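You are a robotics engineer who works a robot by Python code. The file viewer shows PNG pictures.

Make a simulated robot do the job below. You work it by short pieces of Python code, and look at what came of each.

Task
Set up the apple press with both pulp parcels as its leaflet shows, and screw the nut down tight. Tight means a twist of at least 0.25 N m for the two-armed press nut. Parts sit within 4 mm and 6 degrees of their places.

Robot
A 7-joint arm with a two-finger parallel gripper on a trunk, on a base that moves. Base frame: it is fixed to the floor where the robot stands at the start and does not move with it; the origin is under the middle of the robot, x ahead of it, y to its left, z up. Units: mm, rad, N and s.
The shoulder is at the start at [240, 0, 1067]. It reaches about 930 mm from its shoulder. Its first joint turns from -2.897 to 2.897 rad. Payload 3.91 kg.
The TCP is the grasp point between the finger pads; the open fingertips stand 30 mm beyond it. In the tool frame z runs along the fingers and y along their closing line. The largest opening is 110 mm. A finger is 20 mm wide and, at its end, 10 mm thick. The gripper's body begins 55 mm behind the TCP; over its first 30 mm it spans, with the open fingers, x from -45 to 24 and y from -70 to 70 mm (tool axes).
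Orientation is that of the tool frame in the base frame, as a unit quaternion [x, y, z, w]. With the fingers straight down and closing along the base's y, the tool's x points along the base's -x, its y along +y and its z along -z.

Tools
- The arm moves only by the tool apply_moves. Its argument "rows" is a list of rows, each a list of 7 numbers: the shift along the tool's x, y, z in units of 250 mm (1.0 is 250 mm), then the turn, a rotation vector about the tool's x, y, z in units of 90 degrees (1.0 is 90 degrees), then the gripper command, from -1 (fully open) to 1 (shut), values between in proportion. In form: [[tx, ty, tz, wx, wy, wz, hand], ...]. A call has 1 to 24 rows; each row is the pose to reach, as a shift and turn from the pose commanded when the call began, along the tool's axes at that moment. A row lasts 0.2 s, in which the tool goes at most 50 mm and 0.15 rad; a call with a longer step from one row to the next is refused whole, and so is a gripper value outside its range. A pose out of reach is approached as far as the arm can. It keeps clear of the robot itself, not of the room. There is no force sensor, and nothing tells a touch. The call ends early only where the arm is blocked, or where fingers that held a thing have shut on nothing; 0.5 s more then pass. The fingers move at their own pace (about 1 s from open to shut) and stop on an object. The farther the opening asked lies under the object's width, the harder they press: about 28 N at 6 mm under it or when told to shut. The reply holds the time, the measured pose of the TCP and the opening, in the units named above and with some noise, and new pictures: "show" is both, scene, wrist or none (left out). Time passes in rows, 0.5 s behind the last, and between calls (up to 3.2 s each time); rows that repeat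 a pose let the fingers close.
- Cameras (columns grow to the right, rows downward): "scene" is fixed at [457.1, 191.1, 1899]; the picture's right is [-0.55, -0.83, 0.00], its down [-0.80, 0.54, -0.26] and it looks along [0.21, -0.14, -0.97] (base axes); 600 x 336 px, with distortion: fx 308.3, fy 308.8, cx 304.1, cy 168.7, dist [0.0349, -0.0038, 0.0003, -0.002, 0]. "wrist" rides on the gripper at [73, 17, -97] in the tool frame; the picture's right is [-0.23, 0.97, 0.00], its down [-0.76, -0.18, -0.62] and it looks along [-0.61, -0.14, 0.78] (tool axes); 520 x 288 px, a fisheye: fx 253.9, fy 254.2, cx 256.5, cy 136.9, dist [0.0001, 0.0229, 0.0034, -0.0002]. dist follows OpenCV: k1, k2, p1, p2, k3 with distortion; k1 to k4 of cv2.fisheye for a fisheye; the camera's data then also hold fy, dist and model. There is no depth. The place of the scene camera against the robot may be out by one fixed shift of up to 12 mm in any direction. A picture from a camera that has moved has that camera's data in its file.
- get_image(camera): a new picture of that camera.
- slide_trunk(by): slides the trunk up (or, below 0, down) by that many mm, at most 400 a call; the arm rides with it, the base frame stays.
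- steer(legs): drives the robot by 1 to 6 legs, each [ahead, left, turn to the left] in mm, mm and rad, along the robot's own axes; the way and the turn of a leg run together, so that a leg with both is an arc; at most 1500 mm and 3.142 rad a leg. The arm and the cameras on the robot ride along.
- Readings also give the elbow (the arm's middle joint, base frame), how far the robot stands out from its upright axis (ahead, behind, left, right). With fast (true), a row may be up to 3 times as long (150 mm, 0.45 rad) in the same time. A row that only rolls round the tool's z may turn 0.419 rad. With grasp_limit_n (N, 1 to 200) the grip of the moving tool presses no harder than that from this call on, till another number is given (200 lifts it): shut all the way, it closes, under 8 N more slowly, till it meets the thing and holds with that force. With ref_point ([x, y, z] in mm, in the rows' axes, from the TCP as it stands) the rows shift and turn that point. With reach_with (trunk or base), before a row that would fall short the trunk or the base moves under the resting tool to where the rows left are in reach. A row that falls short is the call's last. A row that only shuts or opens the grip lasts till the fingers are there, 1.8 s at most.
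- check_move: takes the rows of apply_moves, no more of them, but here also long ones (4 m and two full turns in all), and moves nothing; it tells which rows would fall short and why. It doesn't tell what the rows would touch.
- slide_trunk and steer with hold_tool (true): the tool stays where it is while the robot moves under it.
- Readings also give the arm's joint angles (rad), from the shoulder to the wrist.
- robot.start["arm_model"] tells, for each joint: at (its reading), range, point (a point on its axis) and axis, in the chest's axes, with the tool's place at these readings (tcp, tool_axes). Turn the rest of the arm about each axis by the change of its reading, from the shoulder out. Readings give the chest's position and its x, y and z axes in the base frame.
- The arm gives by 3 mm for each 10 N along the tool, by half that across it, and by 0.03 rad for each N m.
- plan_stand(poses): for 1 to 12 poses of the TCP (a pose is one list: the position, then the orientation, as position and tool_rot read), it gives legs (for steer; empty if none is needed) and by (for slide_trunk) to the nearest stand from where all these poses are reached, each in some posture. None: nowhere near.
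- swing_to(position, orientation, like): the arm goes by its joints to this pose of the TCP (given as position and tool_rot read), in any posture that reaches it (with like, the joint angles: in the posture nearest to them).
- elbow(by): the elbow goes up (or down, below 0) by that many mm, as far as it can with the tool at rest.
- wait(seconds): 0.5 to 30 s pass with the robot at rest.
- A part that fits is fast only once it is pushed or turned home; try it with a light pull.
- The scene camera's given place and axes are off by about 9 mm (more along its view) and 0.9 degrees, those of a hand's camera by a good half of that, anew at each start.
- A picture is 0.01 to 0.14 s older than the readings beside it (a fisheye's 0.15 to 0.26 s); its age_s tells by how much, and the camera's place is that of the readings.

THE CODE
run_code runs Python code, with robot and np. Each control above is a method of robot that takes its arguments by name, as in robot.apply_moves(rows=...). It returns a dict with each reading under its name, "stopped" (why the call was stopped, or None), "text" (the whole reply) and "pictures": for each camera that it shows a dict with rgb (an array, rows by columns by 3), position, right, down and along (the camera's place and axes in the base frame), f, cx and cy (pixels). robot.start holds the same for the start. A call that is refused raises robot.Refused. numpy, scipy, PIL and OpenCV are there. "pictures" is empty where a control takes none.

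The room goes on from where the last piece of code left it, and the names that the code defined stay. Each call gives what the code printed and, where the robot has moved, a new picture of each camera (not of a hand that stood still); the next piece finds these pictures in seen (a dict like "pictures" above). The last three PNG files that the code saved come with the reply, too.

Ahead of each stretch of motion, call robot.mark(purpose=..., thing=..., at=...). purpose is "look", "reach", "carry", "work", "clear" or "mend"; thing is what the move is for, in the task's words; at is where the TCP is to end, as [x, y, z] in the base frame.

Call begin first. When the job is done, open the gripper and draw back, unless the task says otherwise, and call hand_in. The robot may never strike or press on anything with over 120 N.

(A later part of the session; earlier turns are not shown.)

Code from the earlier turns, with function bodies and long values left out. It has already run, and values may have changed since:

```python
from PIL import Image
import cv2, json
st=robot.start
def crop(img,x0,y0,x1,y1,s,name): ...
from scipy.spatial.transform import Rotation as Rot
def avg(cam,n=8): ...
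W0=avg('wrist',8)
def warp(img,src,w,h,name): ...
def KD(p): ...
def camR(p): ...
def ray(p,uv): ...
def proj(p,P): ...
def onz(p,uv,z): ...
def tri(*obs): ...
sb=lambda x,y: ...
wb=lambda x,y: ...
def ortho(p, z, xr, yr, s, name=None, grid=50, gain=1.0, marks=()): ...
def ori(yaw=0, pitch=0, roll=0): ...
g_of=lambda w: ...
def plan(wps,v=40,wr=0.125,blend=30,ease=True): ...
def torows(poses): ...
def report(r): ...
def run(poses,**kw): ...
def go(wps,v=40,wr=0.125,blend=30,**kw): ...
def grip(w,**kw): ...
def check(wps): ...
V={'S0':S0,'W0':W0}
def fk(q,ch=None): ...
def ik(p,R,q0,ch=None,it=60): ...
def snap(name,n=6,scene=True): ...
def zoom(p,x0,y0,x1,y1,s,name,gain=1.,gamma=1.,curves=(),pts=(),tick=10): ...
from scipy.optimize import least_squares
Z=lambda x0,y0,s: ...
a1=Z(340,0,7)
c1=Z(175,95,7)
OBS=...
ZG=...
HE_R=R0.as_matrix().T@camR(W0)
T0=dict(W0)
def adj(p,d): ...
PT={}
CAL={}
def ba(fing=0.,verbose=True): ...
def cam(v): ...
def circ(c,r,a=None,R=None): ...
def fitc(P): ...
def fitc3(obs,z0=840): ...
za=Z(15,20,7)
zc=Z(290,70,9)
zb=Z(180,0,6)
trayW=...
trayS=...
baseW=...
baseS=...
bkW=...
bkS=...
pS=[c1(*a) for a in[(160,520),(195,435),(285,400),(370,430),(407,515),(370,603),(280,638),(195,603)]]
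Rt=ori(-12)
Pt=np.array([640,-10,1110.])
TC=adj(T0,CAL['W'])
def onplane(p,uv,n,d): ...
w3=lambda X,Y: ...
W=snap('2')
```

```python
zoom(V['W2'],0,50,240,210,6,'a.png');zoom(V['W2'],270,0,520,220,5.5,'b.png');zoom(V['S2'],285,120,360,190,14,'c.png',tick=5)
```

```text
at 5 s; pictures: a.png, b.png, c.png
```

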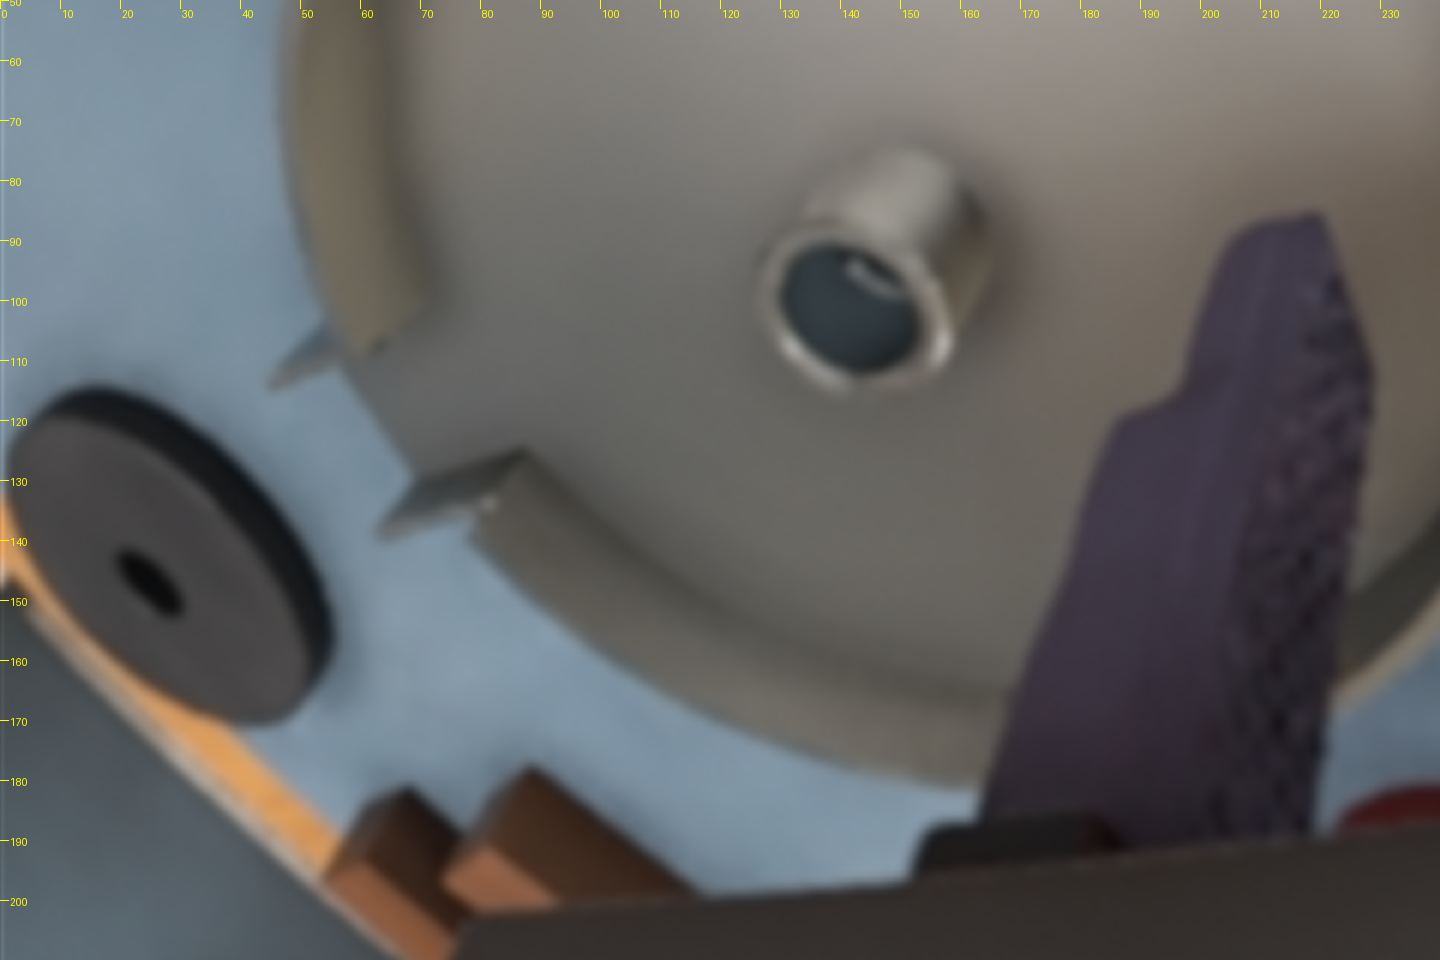

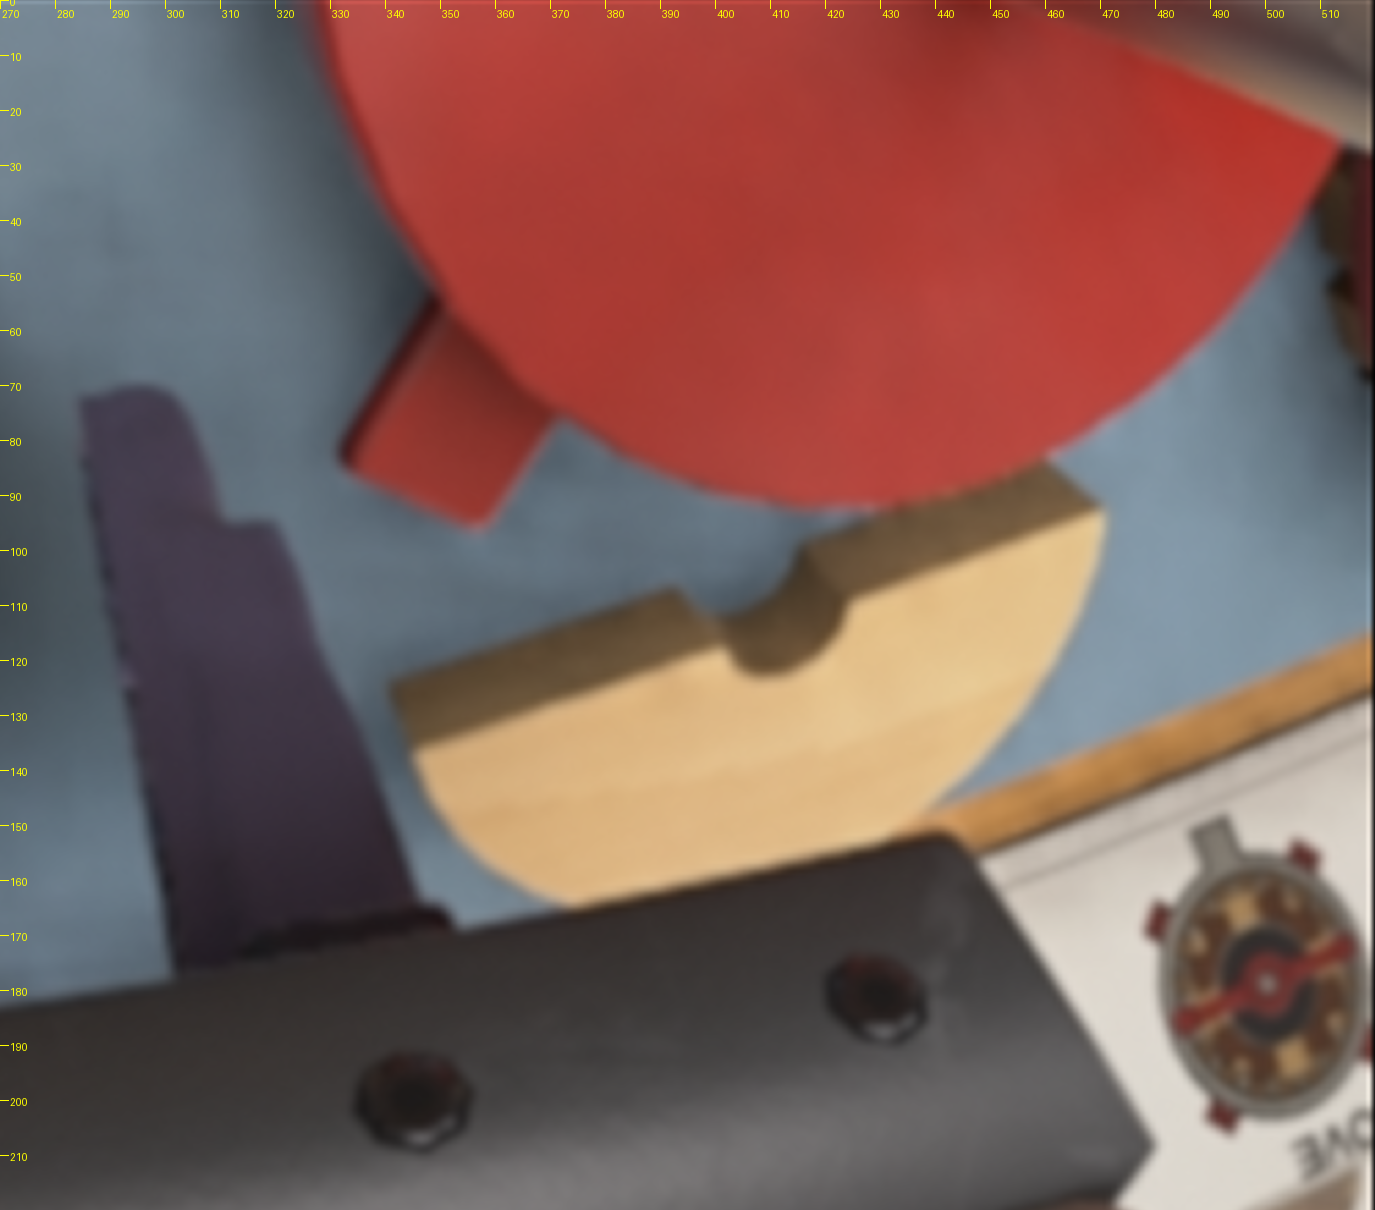

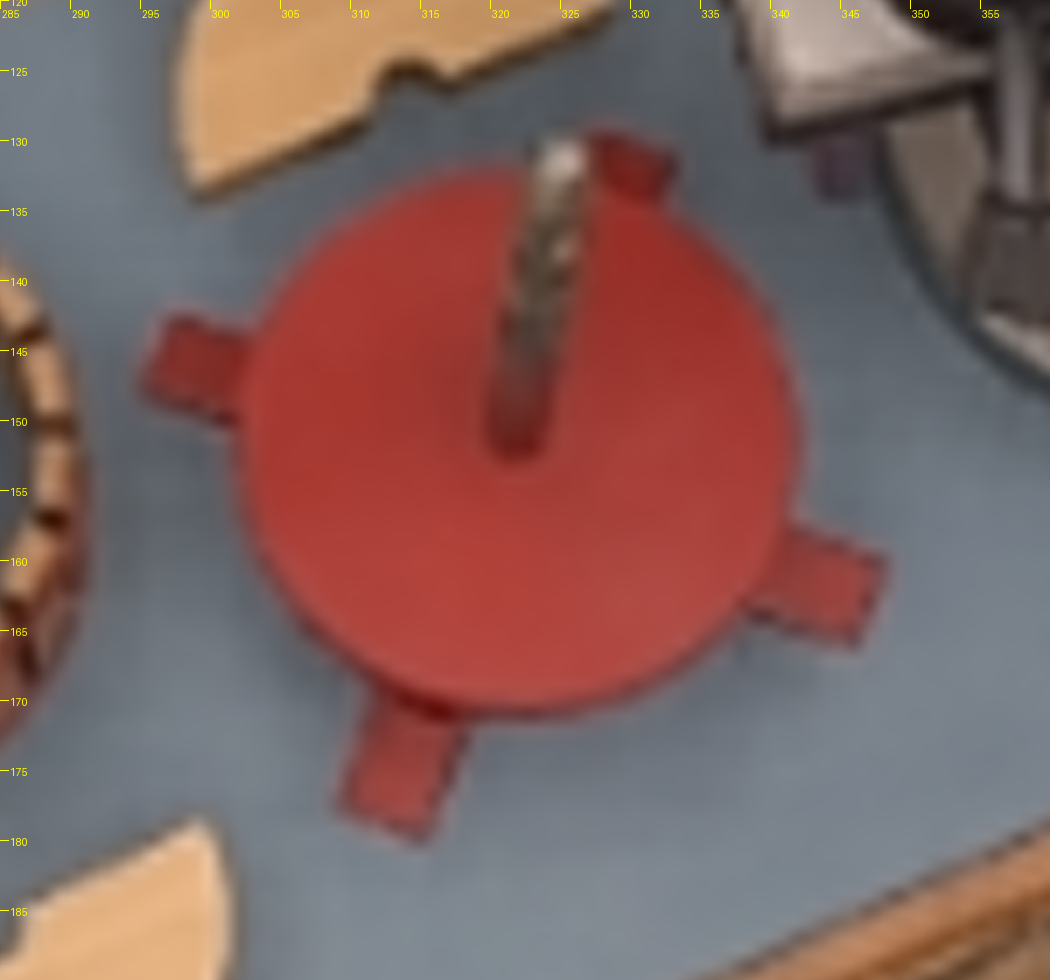

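```python
a2=Z(0,50,6);b2=Z(270,0,5.5);c2=Z(285,120,14)
def add(n,**k): OBS.setdefault(n,{}).update(k)
add('collar',W2=a2(851,309));add('spoutN',W2=a2(268,390));add('spoutF',W2=a2(375,538));add('washer',W2=a2(150,584))
add('blkCb',W2=a2(533,763));add('blkDb',W2=a2(409,784));add('h2L',W2=b2(1107,508));add('h2R',W2=b2(411,751));add('above',W2=b2(1267,984))
add('h2Rb',W2=b2(387,684),W1=zb(255,694));ZG['h2Rb']='mat'
add('h2nL',W2=b2(848,602),W1=zb(482,670));ZG['h2nL']='half'
add('h2nLb',W2=b2(803,545),W1=zb(482,644));ZG['h2nLb']='mat'
add('legFR1',W2=b2(482,533),W1=zb(283,618));add('legFR2',W2=b2(346,469),W1=zb(214,582),S=c2(680,158))
add('legNR2',W1=zb(108,122),S=c2(855,650));add('legNL2',W1=zb(580,-3),S=c2(422,843))
for n in('legFR1','legFR2','legNR2','legNL2'): ZG[n]='leg'
add('bCnl',W2=a2(489,846),W1=za(577,812));add('bDnl',W2=a2(365,861),W1=za(478,824));ZG['bCnl']=ZG['bDnl']='blk'
def fusecmd(v,wt=0.5):
    p=V[v];c=p['cmd'];r=p['r'];p.setdefault('raw',{k:p[k] for k in('position','right','down','along')});raw=p['raw']
    Rm=Rot.concatenate([Rot.from_matrix(camR(raw)@HE_R.T),Rot.from_quat(r['tool_rot'])]).mean()
    p['position']=(raw['position']+np.array(r['position'])+Rm.apply([73,17,-97]))/2;p['right'],p['down'],p['along']=(Rm.as_matrix()@HE_R).T
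W0['cmd']=None;W0['r']=st
for v in('W0','W1','W2'): fusecmd(v)
FP=np.array([[10,-55,30],[-10,-55,30],[10,55,30],[-10,55,30.],[10,-17,30],[-10,-17,30],[10,17,30]]);FU=np.array([(160.4,99.3),(172.5,123.5),(352,61.5),(352.5,92),a2(1325,209),a2(1377,368),b2(77,397)])
ba(fing=1.0)
tr2=[w3(*a) for a in[(138,200),(150,95),(193,5),(625,5),(700,80),(765,190),(787,300),(768,390),(720,458)]]+[a2(*a) for a in[(480,555),(600,658),(760,740),(950,788),(1340,715)]]
print('tray rim',fitc3([('W1',trayW),('S0',trayS),('W2',tr2)]))
bs2=[b2(*a) for a in[(328,10),(355,120),(440,280),(560,415),(700,486),(850,508),(1060,450),(1200,345),(1320,180)]]
print('base',fitc3([('W1',baseW),('S0',baseS),('W2',bs2)]))
print('collar in',fitc(onz(cam('W2'),[a2(*a) for a in[(778,292),(830,241),(890,265),(923,327),(868,376),(810,352)]],PT['collar'][2])),'out',fitc(onz(cam('W2'),[a2(*a) for a in[(757,290),(825,219),(948,335),(865,396)]],PT['collar'][2])))
L=np.array([(PT['leg%s1'%k]+PT['leg%s2'%k])/2 for k in('FL','NL','NR','FR')]);cc=L.mean(0);print(cc,np.degrees(np.arctan2(*(L-cc)[:,1::-1].T)))
def leaf(v,xr,yr,s,name,lean=30,gain=1,gamma=1):
    o=PT['leafBL'];ex=PT['leafBR']-o;ex/=np.linalg.norm(ex);d=PT['above']-o;ey=d-ex*(d@ex);h=np.cross([0,0,1],ex);ey=h*np.sin(np.radians(lean))+np.array([0,0,1])*np.cos(np.radians(lean))
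    X,Y=np.meshgrid(xr[0]+np.arange(int((xr[1]-xr[0])*s))/s,yr[1]-np.arange(int((yr[1]-yr[0])*s))/s)
    uv=proj(cam(v),o+X.reshape(-1,1)*ex+Y.reshape(-1,1)*ey).astype(np.float32)
    im=cv2.remap(np.float32(V[v]['rgb']),uv[:,0].reshape(X.shape),uv[:,1].reshape(X.shape),cv2.INTER_LANCZOS4)
    Image.fromarray((255*np.clip(im*gain/255,0,1)**gamma).astype(np.uint8)).save(name)
leaf('W2',(295,395),(0,100),10,'a.png',gamma=0.8)
```

```text
scene [ 0.17 -5.29  9.66 -0.36 -0.01  0.61] wrist [ 0.22  2.07  6.48 -0.57  0.31 -0.83] sd [0.4  0.49 0.77 0.16 0.12 0.16] cost 41.864649755500615 118
matNR [ 491.78 -470.25  807.83] [1.31 2.18 1.25] {'W1': 0.2, 'S': 0.3, 'W0': 1.0}
matNL [640.77 413.48 807.85] [1.89 1.2  1.26] {'W0': 0.2, 'S': 0.2}
matFL [959.13 358.34 807.88] [2.38 1.62 1.25] {'W1': 0.3, 'S': 0.2}
washer [ 628.43 -445.19  820.75] [1.12 2.07 1.57] {'W1': 0.8, 'S': 0.1, 'W0': 0.1, 'W2': 0.4}
collar [ 680.8  -258.12  830.58] [1.04 3.04 3.9 ] {'W1': 0.8, 'S': 0.4, 'W2': 0.4}
nut [ 824.35 -273.94  832.48] [2.34 2.74 4.16] {'W1': 0.1, 'S': 0.1}
ballL [ 836.51 -204.84  822.65] [2.65 2.48 4.67] {'W1': 0.1, 'S': 0.1}
blkCb [ 711.98 -420.41  807.89] [1.12 1.69 1.25] {'W1': 0.2, 'S': 0.2, 'W2': 0.2}
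blkDb [ 698.17 -461.94  807.88] [1.2  1.87 1.25] {'W1': 0.5, 'S': 0.1, 'W2': 0.2}
spoutN [ 628.94 -353.86  829.3 ] [0.92 1.76 1.48] {'W1': 0.4, 'S': 0.1, 'W2': 0.2}
spoutF [ 657.12 -363.36  829.3 ] [0.93 1.84 1.48] {'W1': 0.2, 'S': 0.3, 'W2': 0.2}
sptop [ 707.41  -51.5  1035.07] [2.36 1.45 3.25] {'W1': 0.0, 'S': 0.0}
butBL [ 913.14 -109.79  800.1 ] [1.96 1.45 2.58] {'W1': 0.3, 'S': 0.2}
leafBR [918.19 -65.87 800.1 ] [1.97 1.34 2.57] {'W1': 0.2, 'S': 0.2}
leafBL [990.25 347.33 800.13] [2.62 1.85 2.56] {'W1': 0.2, 'S': 0.1}
h2L [814.41 -26.72 824.59] [1.06 0.91 1.17] {'W1': 0.3, 'S': 0.4, 'W0': 0.7, 'W2': 0.2}
h2R [ 794.59 -148.76  824.64] [1.   0.74 1.2 ] {'W1': 0.3, 'S': 0.2, 'W2': 0.0}
h1R [672.59  66.14 824.73] [1.05 0.81 1.21] {'W1': 0.3, 'S': 0.0, 'W0': 0.7}
h1L [689.82 189.19 824.68] [1.47 1.02 1.21] {'S': 0.2, 'W0': 0.3}
legFL1 [779.3   15.15 814.53] [1.27 0.91 1.45] {'W1': 0.3, 'S': 0.1, 'W0': 0.4}
legFL2 [792.95  -4.79 814.5 ] [1.32 1.   1.45] {'W1': 0.5, 'S': 0.6, 'W0': 0.1}
legNL1 [657.73  36.27 814.49] [1.03 0.78 1.44] {'W1': 0.1, 'S': 0.1, 'W0': 0.1}
legNR1 [ 631.69 -118.91  814.49] [0.95 0.96 1.45] {'W1': 0.3, 'S': 0.3}
above [958.18  12.46 843.2 ] [1.48 1.18 1.57] {'W1': 0.1, 'S': 0.2, 'W2': 0.2}
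bAfr [748.16 344.54 831.32] [1.78 1.12 1.39] {'W1': 0.3, 'S': 0.1, 'W0': 0.4}
bAfl [751.61 366.53 831.3 ] [1.86 1.16 1.39] {'W1': 0.3, 'S': 0.2, 'W0': 0.2}
bAnl [642.36 381.59 831.33] [1.79 1.09 1.4 ] {'S': 0.1, 'W0': 0.2}
h2Rb [ 795.25 -148.41  807.89] [1.1  0.77 1.25] {'W2': 0.2, 'W1': 0.5}
h2nL [806.68 -76.8  824.59] [1.08 0.82 1.2 ] {'W2': 0.2, 'W1': 0.3}
h2nLb [807.5  -76.16 807.88] [1.17 0.83 1.24] {'W2': 0.2, 'W1': 0.5}
legFR1 [ 772.11 -125.82  814.51] [1.09 0.71 1.44] {'W2': 0.1, 'W1': 0.3}
legFR2 [ 752.6  -139.27  814.49] [0.97 0.67 1.44] {'W2': 0.2, 'W1': 0.5, 'S': 0.1}
legNR2 [617.65 -97.64 814.5 ] [0.94 0.9  1.45] {'W1': 0.2, 'S': 0.2}
legNL2 [639.02  23.68 814.5 ] [1.04 0.81 1.45] {'W1': 0.2, 'S': 0.2}
bCnl [ 710.95 -417.06  831.31] [1.2  2.59 1.4 ] {'W2': 0.3, 'W1': 0.7}
bDnl [ 697.31 -458.15  831.29] [1.25 2.95 1.4 ] {'W2': 0.3, 'W1': 0.6}
finger res [-0.16 -1.2   0.54  1.27 -0.28 -0.52 -0.12  0.7   0.14 -1.04  1.21  2.07 -1.29 -0.5 ]
tray rim [ 680.28 -256.12  833.91   85.04    1.31]
base [706.5  -51.71 846.81  71.65   0.79]
collar in [ 680.6  -258.16    9.46    0.2 ] out [ 680.75 -258.03   12.63    0.08]
[705.38 -51.42 814.5 ] [  35.03  125.01 -144.84  -54.92]
at 5 s; pictures: a.png
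```

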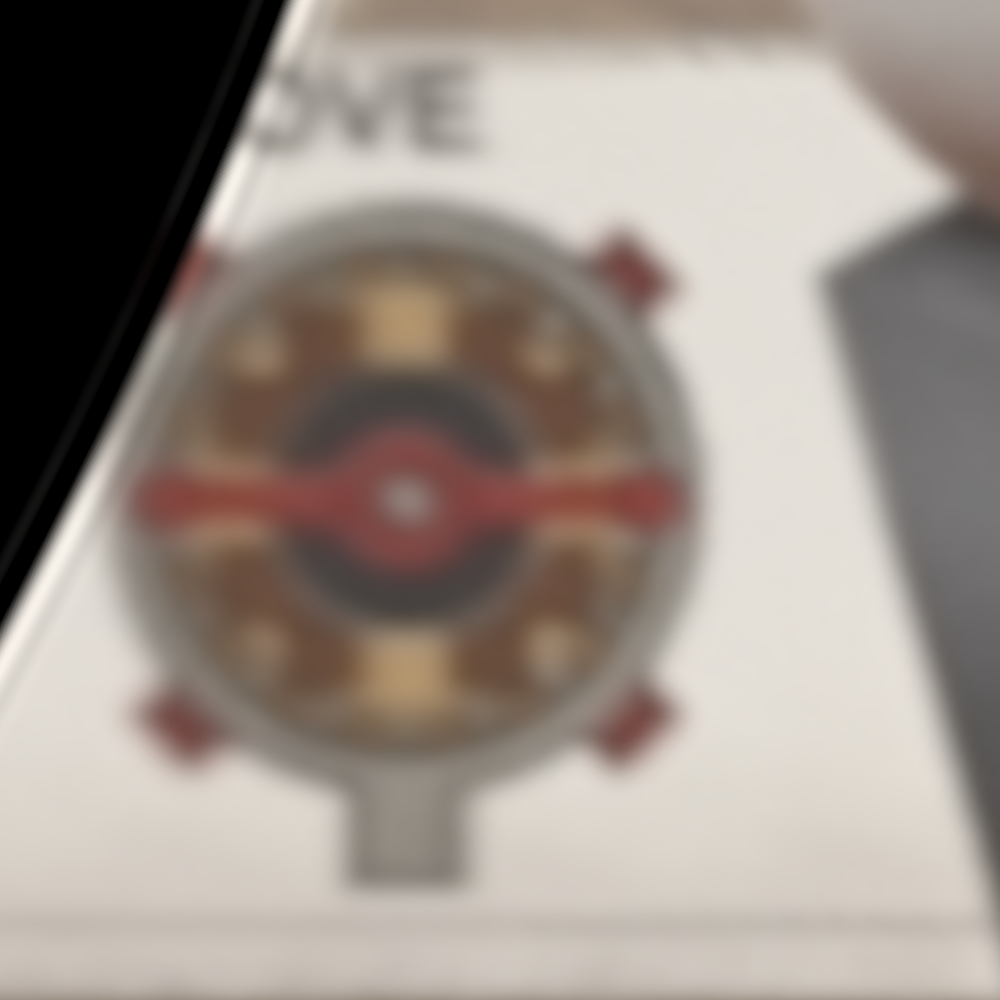

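```python
for z in(831,833,835): print(z,fitc(onz(cam('W2'),tr2,z)),onz(cam('W2'),a2(851,309),z),fitc(onz(cam('W1'),trayW,z)))
robot.mark(purpose='reach',thing='juice tray of the apple press',at=[709,-178,844])
ps=plan([((708.9,-178.4,844.5),ori(-20))],v=25)
r=run(ps+[(ps[-1][0],ps[-1][1],0)])
W=snap('3',scene=False)
zoom(W,0,0,520,220,3,'a.png',tick=20)
```

```text
831 [ 678.96 -258.77   87.03    0.97] [[ 680.52 -257.52  831.  ]] [ 681.6  -258.03   86.07    0.59]
833 [ 678.6  -257.15   85.84    0.96] [[ 680.14 -255.92  833.  ]] [ 681.04 -256.54   85.61    0.59]
835 [ 678.24 -255.54   84.65    0.94] [[ 679.76 -254.33  835.  ]] [ 680.48 -255.05   85.15    0.59]
t 7.1 pos [709.3, -177.5, 847.1] err [0.4 0.9 2.6] rot err(deg) [-0.02 -0.11 -0.15] w 3.7 stopped None 
   q [1.262, 1.609, -1.642, 1.803, -1.55, 1.494, -2.25] elbow [386.0, -331.8, 1077.3] chest [140.3, -0.5, 1067.6]
cam [ 647.3 -135.   942.9] from cmd [ 646.12 -137.46  941.5 ]
at 7 s; pictures: scene, wrist, a.png
```

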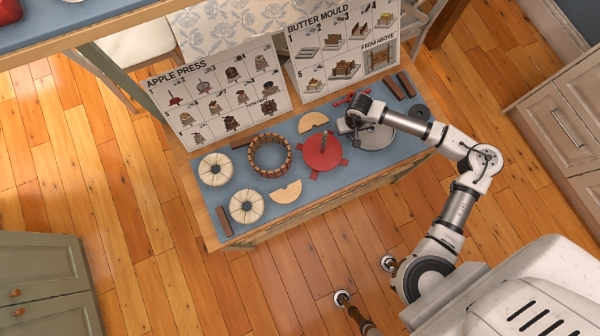

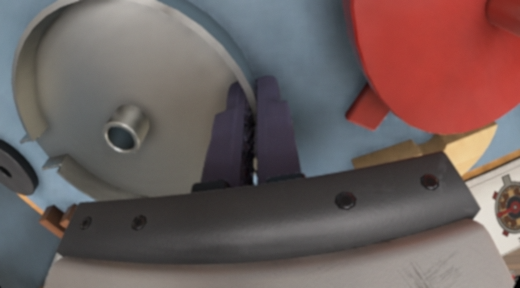

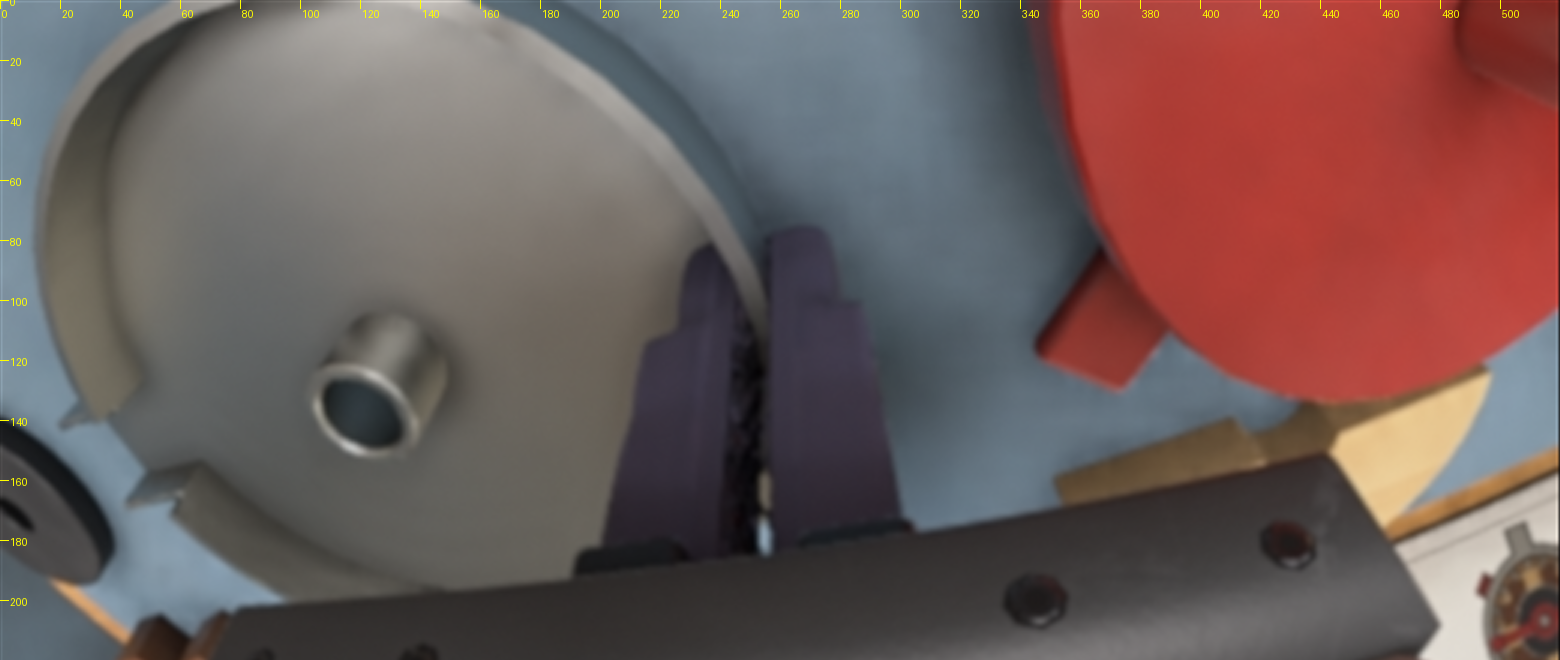

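```python
fusecmd('W3');c=cam('W3')
zoom(V['W3'],0,0,280,215,5,'a.png',pts=proj(c,[PT[k] for k in PT]));zoom(V['W3'],320,0,520,220,6,'b.png',pts=proj(c,[PT[k] for k in PT]),curves=[proj(c,circ([706.5,-51.7,846.8],r)) for r in(7,71.7)])
```

```text
at 7 s; pictures: a.png, b.png
```

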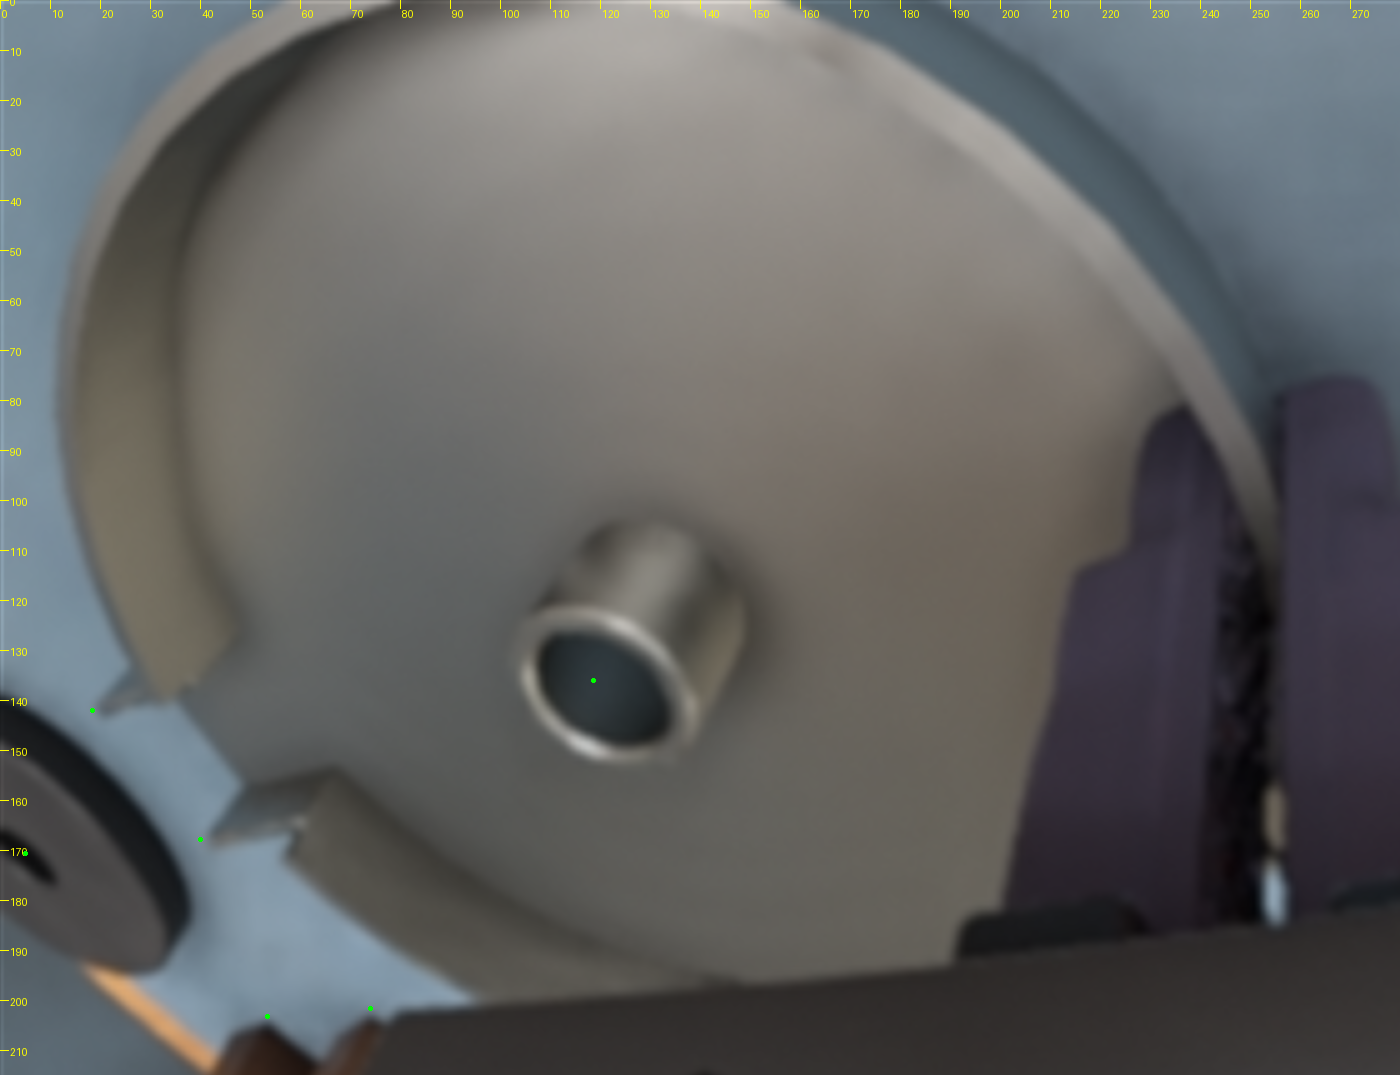

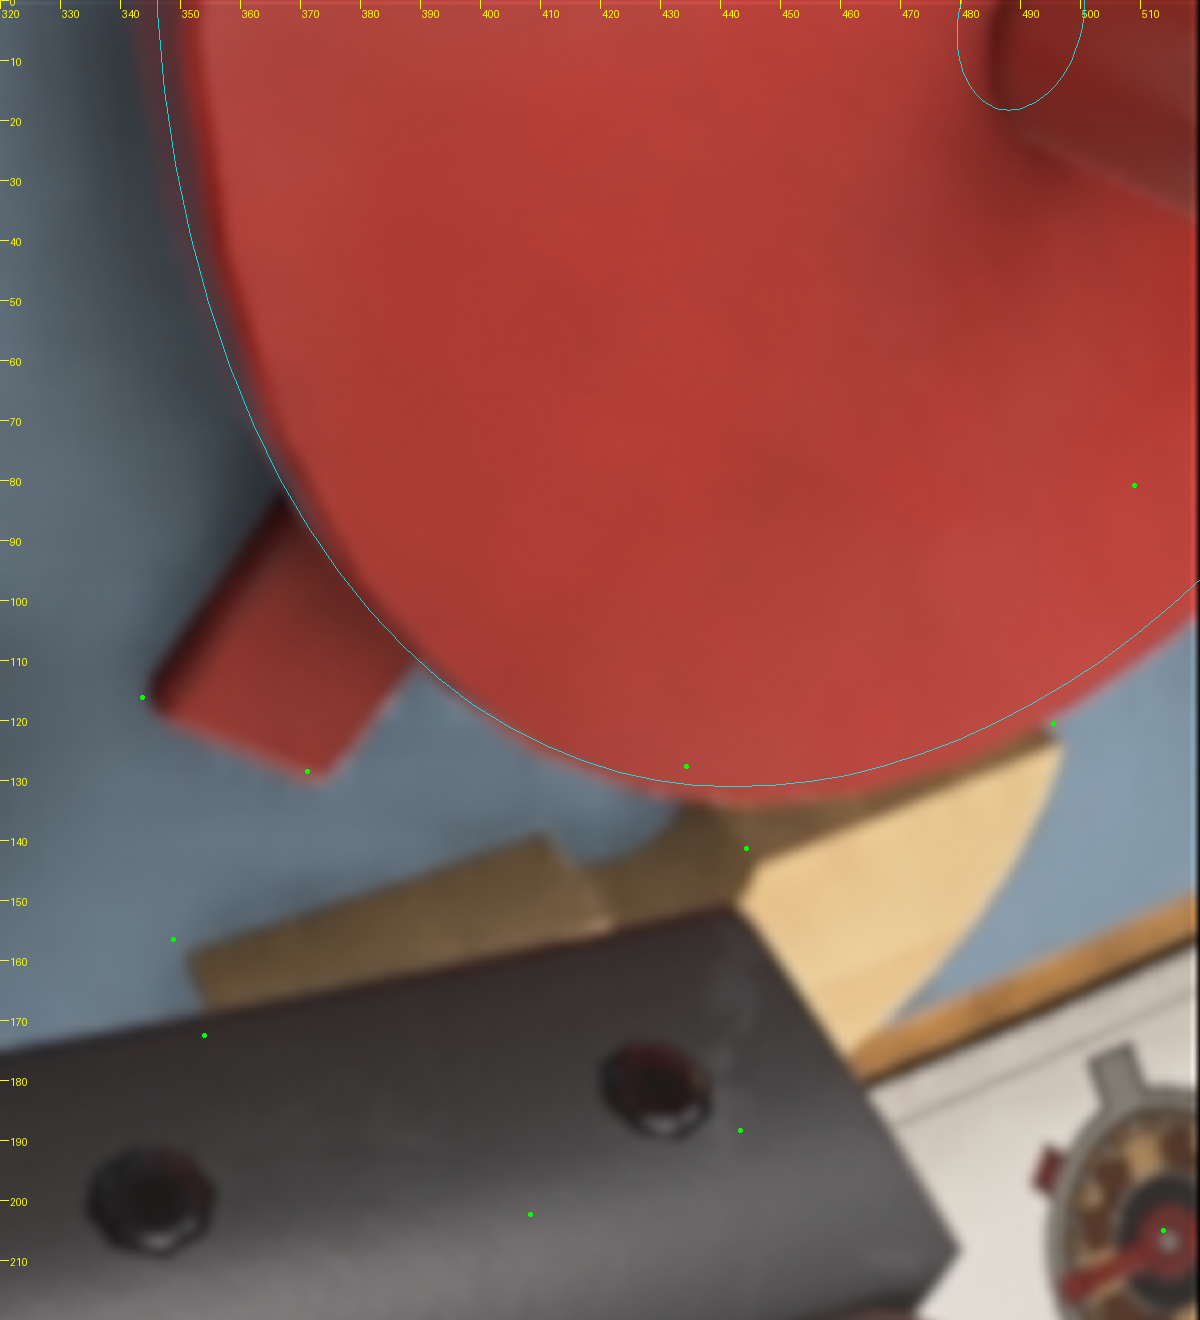

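```python
a3=Z(0,0,5);b3=Z(320,0,6)
add('blkCb',W3=a3(372,1016));add('blkDb',W3=a3(268,1023));add('legFR1',W3=b3(322,786));add('legFR2',W3=b3(157,715));add('h2L',W3=b3(1064,741));add('h2nL',W3=b3(757,866));add('h2Rb',W3=b3(183,955));add('above',W3=b3(1169,1241))
# edge observations: circles (centre x,y,z,r by parameter names) and upright cylinders
PAR=dict(sx=706.,sy=-51.5,bz=847.,br=72.,sr=7.,tx=680.,ty=-257.,tz=833.,trr=85.,cz=833.,cr=9.3)
CIR=[(('sx','sy','bz','br'),'W1',baseW),(('sx','sy','bz','br'),'W2',bs2),(('sx','sy','bz','br'),'S',[c2(*a) for a in[(237,440),(290,275),(400,185),(490,165),(700,222),(790,350),(802,450),(700,645),(530,706),(320,620)]]),
 (('sx','sy','bz','br'),'W3',[b3(*a) for a in[(200,10),(215,200),(262,390),(330,545),(420,672),(550,765),(690,801),(800,802),(950,765),(1060,720),(1190,625)]]),
 (('tx','ty','tz','trr'),'W1',trayW),(('tx','ty','tz','trr'),'S',trayS),(('tx','ty','tz','trr'),'W2',tr2),
 (('tx','ty','cz','cr'),'W2',[a2(*a) for a in[(778,292),(830,241),(890,265),(923,327),(868,376),(810,352)]])]
CYL=[('W1',[zb(*a) for a in[(379,385),(441,385),(358,590),(436,590),(341,750),(432,750),(332,845),(432,850)]]),('W2',[b2(*a) for a in[(1120,46),(1240,98),(1335,140)]]),('W3',[b3(*a) for a in[(1030,138),(1110,177),(1190,216)]])]
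AXP={'sptop'}
def ba(fing=1.,verbose=False,pv=0.6):
    ws=sorted({v for o in OBS.values() for v in o if v!='S'}|{c[1] for c in CIR if c[1]!='S'}|{c[0] for c in CYL});names=[n for n in OBS if len(OBS[n])>1];gs=sorted(set(ZG.values()));pn=list(PAR)
    cam0=lambda v:V['S0'] if v=='S' else V[v]
    X0=np.array([PT[n] if n in PT else tri(*[(cam0(v),u) for v,u in OBS[n].items()])[0] for n in names])
    x0=np.r_[CAL['S'],CAL['W'],np.zeros(6*len(ws)),X0.ravel(),[PAR[k] for k in pn]];o=12+6*len(ws);o2=o+X0.size
    idx={v:[i for i,n in enumerate(names) if v in OBS[n]] for v in ws+['S']};idx={v:i for v,i in idx.items() if i};uv={v:np.array([OBS[names[i]][v] for i in idx[v]]) for v in idx}
    gi=[[i for i,n in enumerate(names) if ZG.get(n)==g] for g in gs]
    def cams(x):
        c={'S':adj(V['S0'],x[:6])}
        for i,v in enumerate(ws): c[v]=adj(V[v],x[6:12]+x[12+6*i:18+6*i])
        return c
    def f(x):
        c=cams(x);X=x[o:o2].reshape(-1,3);P=dict(zip(pn,x[o2:]));s=np.array([P['sx'],P['sy']])
        r=[(proj(c[v],X[idx[v]])-uv[v]).ravel()/(0.3 if v=='S' else 0.45) for v in idx]
        r+=[x[:6]/[8,8,11,.6,.6,.6],x[6:12]/[3,3,5,.45,.45,.45],(x[12:o].reshape(-1,6)/[pv,pv,pv,.1,.1,.1]).ravel(),(x[o2:]-x0[o2:])/100]
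        r+=[(X[g,2]-X[g,2].mean())/0.3 for g in gi if g]
        r+=[(X[names.index(n),:2]-s)/0.2 for n in AXP]
        for k,v,u in CIR:
            Q=onz(c[v],u,P[k[2]]);r.append((np.hypot(Q[:,0]-P[k[0]],Q[:,1]-P[k[1]])-P[k[3]])/(np.linalg.norm(Q-c[v]['position'],axis=1)/c[v]['f']*(0.4 if v=='S' else 0.8)))
        for v,u in CYL:
            d=ray(c[v],u)[:,:2];nn=np.linalg.norm(d,axis=1);d=d/nn[:,None];e=s-c[v]['position'][:2];r.append((np.abs(d[:,0]*e[1]-d[:,1]*e[0])-P['sr'])/(np.linalg.norm(e)/nn/254*0.7))
        if fing: r.append((proj(adj(T0,x[6:12]),FP)-FU).ravel()*fing)
        return np.concatenate(r)
    s=least_squares(f,x0,loss='soft_l1',f_scale=2,max_nfev=15);x=s.x;c=cams(x);X=x[o:o2].reshape(-1,3)
    sd=np.sqrt(np.diag(np.linalg.inv(s.jac.T@s.jac)))
    print('scene',x[:6],'wrist',x[6:12],'sd',sd[6:12],'cost',s.cost,len(s.fun)-len(x))
    for i,n in enumerate(names):
        PT[n]=X[i];res={v:round(float(np.linalg.norm(proj(c[v],X[i])[0]-u)),1) for v,u in OBS[n].items()}
        if verbose or max(res.values())>1: print(n,X[i],sd[o+3*i:o+3*i+3],res)
    PAR.update(zip(pn,x[o2:]));print({k:(round(float(PAR[k]),1),round(float(e),1)) for k,e in zip(pn,sd[o2:])});print({g:round(float(X[i,2].mean()),1) for g,i in zip(gs,gi) if i},'top',PT['sptop'])
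    CAL.update(S=x[:6],W=x[6:12],c=c);print('finger res',(proj(adj(T0,x[6:12]),FP)-FU).ravel())
    for i,v in enumerate(ws):
        q=adj(V[v],x[12+6*i:18+6*i]);Rm=camR(q)@HE_R.T;tcp=q['position']-Rm@[73,17,-97];V[v]['tcp']=tcp;V[v]['Rt']=Rot.from_matrix(Rm)
        if V[v].get('cmd'): print(v,'tcp-cmd',tcp-V[v]['cmd']['p'],'tcp-read',tcp-V[v]['r']['position'],'rot-cmd',np.degrees((V[v]['Rt']*V[v]['cmd']['R'].inv()).as_rotvec()))
ba(fing=0);ba()
for v in('W1','W2','W3'):
    r=V[v]['r'];print(v,fk(r['joint angles'],[140,0,1067.5])[0]-r['position'])
```

```text
scene [ 2.02 -0.49  6.16 -0.19 -0.16  0.71] wrist [ 0.88  1.12  0.96 -0.88  0.41 -0.71] sd [2.73 2.83 4.44 0.15 0.14 0.19] cost 73.8314509952245 219
{'sx': (704.4, 3.4), 'sy': (-49.3, 3.2), 'bz': (853.4, 4.2), 'br': (71.0, 0.3), 'sr': (7.5, 0.2), 'tx': (677.9, 3.2), 'ty': (-252.9, 3.2), 'tz': (839.5, 4.3), 'trr': (84.7, 0.5), 'cz': (838.4, 4.3), 'cr': (9.3, 0.3)}
{'blk': 836.8, 'half': 831.0, 'leaf': 807.1, 'leg': 820.7, 'mat': 813.8, 'sp': 834.1} top [ 704.4   -49.2  1039.77]
finger res [ 1.49  0.46  1.77  1.88 -5.33  2.2  -4.94  2.15 -0.31  1.21  0.5   3.04 -4.08  2.13]
W1 tcp-cmd [-0.08  0.32 -0.22] tcp-read [ 0.62  1.32 -0.32] rot-cmd [0.29 0.11 0.18]
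W2 tcp-cmd [-0.24 -0.38  0.1 ] tcp-read [-0.04 -0.28  0.8 ] rot-cmd [-0.01 -0.04 -0.1 ]
W3 tcp-cmd [0.34 1.14 1.36] tcp-read [-0.06  0.24 -1.24] rot-cmd [-0.05 -0.02 -0.13]
scene [ 1.91 -2.4  10.57 -0.16 -0.13  0.78] wrist [ 0.04  1.29  6.37 -0.88  0.35 -0.67] sd [0.36 0.45 0.78 0.14 0.11 0.15] cost 80.29104165532841 233
{'sx': (707.1, 0.7), 'sy': (-51.8, 0.6), 'bz': (849.1, 1.0), 'br': (71.0, 0.3), 'sr': (7.5, 0.2), 'tx': (680.3, 0.8), 'ty': (-255.7, 1.0), 'tz': (835.2, 1.3), 'trr': (84.8, 0.5), 'cz': (834.1, 1.4), 'cr': (9.3, 0.3)}
{'blk': 832.5, 'half': 826.7, 'leaf': 802.7, 'leg': 816.4, 'mat': 809.5, 'sp': 829.9} top [ 707.12  -51.77 1035.6 ]
finger res [-0.17 -0.94  0.62  1.4  -0.3  -0.66 -0.14  0.47  0.12 -0.91  1.27  2.08 -1.31 -0.49]
W1 tcp-cmd [-0.16  0.27 -0.14] tcp-read [ 0.54  1.27 -0.24] rot-cmd [0.29 0.11 0.17]
W2 tcp-cmd [-0.15 -0.31  0.09] tcp-read [ 0.05 -0.21  0.79] rot-cmd [-0.   -0.04 -0.1 ]
W3 tcp-cmd [0.4  1.2  1.32] tcp-read [-0.    0.3  -1.28] rot-cmd [-0.04 -0.02 -0.13]
W1 [ 0.42 -0.28  0.16]
W2 [-0.06 -0.56  0.61]
W3 [-0.48 -0.81 -0.75]
at 7 s; pictures: none, as the robot has not moved
```

```python
TC=adj(T0,CAL['W'])
col3=[a3(*a) for a in[(535,668),(575,629),(630,648),(673,715),(630,748),(570,724)]]
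print('collar in tool',fitc(onz(TC,col3,V['W3']['tcp'][2]-PAR['cz'])))
SP=np.array([PAR['sx'],PAR['sy']])
robot.mark(purpose='carry',thing='juice tray onto the spindle',at=[789,-66,886])
r=go([((709,-179,900),ori(-22)),((735,-175,1000),ori(-45))],v=35)
W=snap('4',scene=False);zoom(W,0,0,280,215,5,'a.png',pts=col3)
```

```text
collar in tool [  0.36 -81.74   9.09   0.21]
t 9.0 pos [735.1, -175.3, 999.7] err [ 0.1 -0.3 -0.3] rot err(deg) [ 0.23 -0.34  0.08] w 3.7 stopped None 
   q [1.19, 1.819, -1.449, 1.641, -1.311, 1.667, -1.88] elbow [403.3, -308.6, 1161.1] chest [140.7, -0.7, 1067.5]
cam [ 695.8 -111.1 1095.3] from cmd [ 695.4  -111.36 1097.  ]
at 9 s; pictures: scene, wrist, a.png
```

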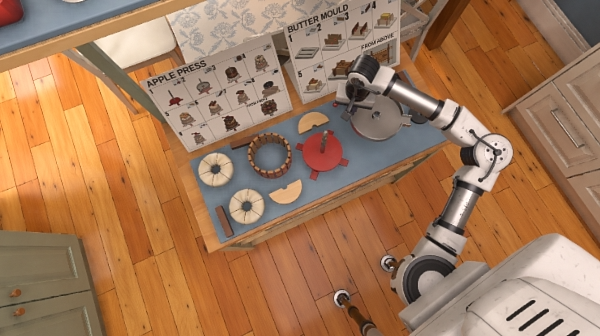

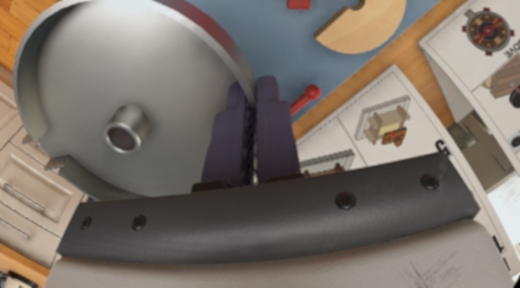

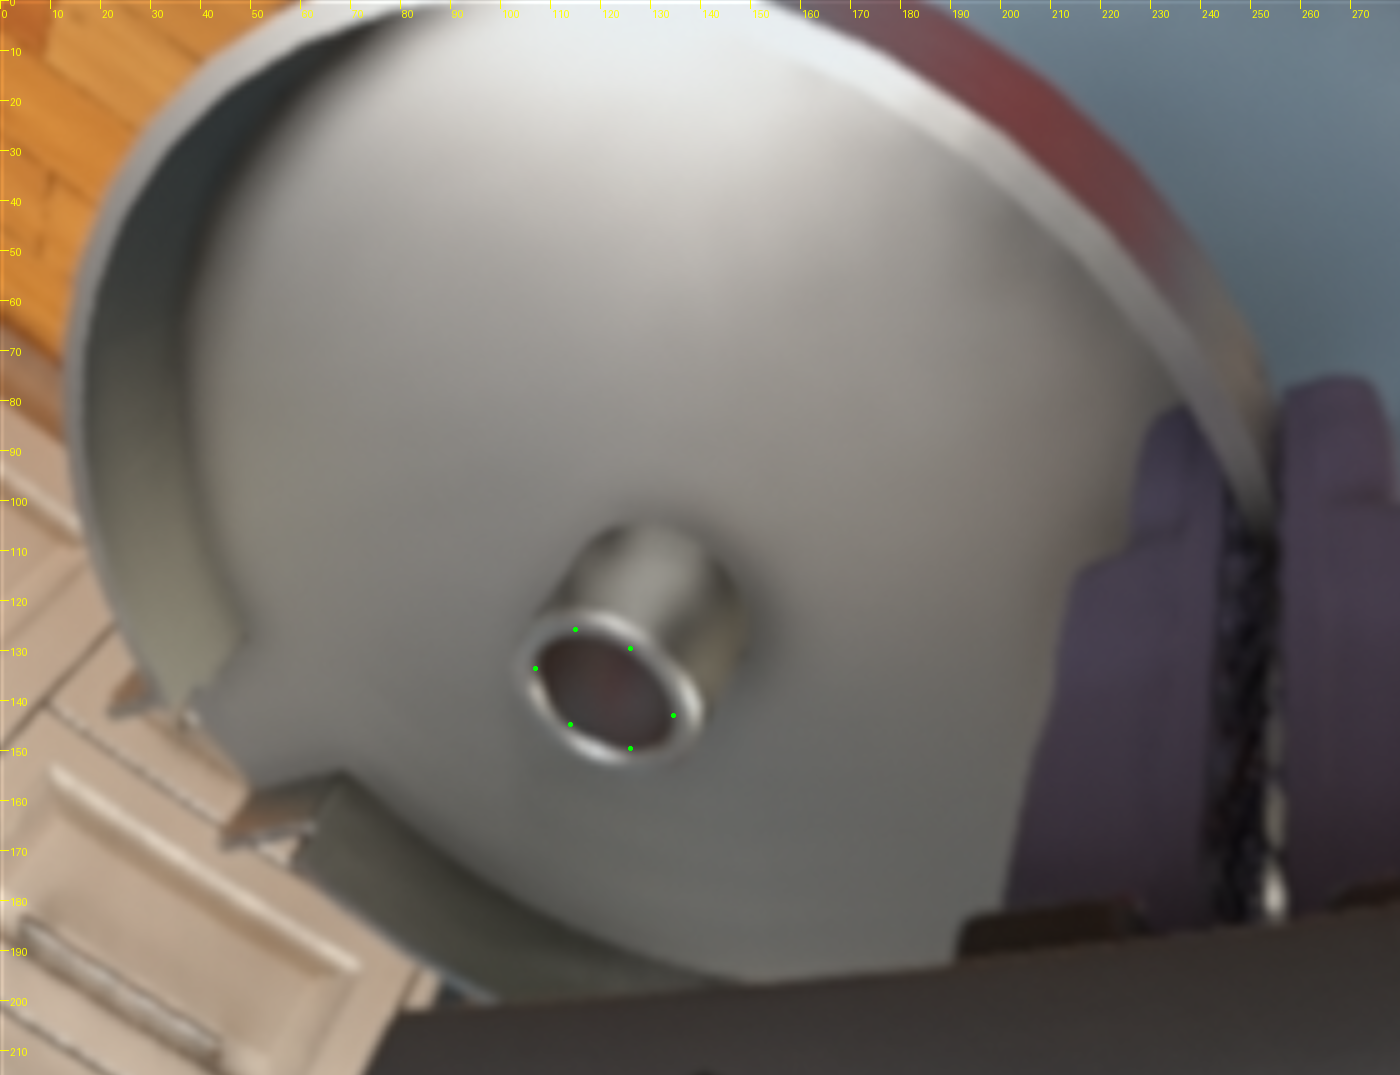

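```python
q=onz(TC,[a3(100,715),a3(210,845)],16);m=q.mean(0)[:2]-[0.36,-81.74];print(q,np.degrees(np.arctan2(m[0],-m[1])))
def tcp_for(pt,off,R): return np.array(pt,float)-R.apply(off)
Rtray=ori(-100,0,-1.1)
offT=np.array([0.3,-81.7,22.])
xy=tcp_for([*SP,0],offT,ori(-100))[:2]+ori(-100).apply([0,0.3,0])[:2];print(xy)
r=go([((765,-150,1090),ori(-70,0,-1.1)),((*xy,1094),Rtray),((*xy,1078),Rtray)],v=35,blend=20)
W=snap('5');zoom(W,0,0,520,220,3,'a.png',pts=col3,tick=20)
zoom(V['S5'],285,85,375,175,12,'b.png',pts=proj(cam('S5'),[[*SP,1078-11.7]]),curves=[proj(cam('S5'),circ([*SP,1078-10.6],84.8))])
```

```text
[[  14.76 -189.84   16.  ]
 [ -15.03 -189.13   16.  ]] -0.2609871483181159
[787.79 -66.37]
t 11.5 pos [788.8, -66.8, 1078.0] err [ 1.01 -0.43  0.  ] rot err(deg) [-0.19 -0.19  0.02] w 3.7 stopped None 
   q [0.881, 2.012, -1.51, 1.4, -1.134, 1.712, -0.836] elbow [471.5, -228.3, 1223.7] chest [140.6, -0.6, 1067.5]
cam [ 818.3    3.7 1174.5] from cmd [ 819.04    2.25 1174.66]
at 12 s; pictures: scene, wrist, a.png, b.png
```

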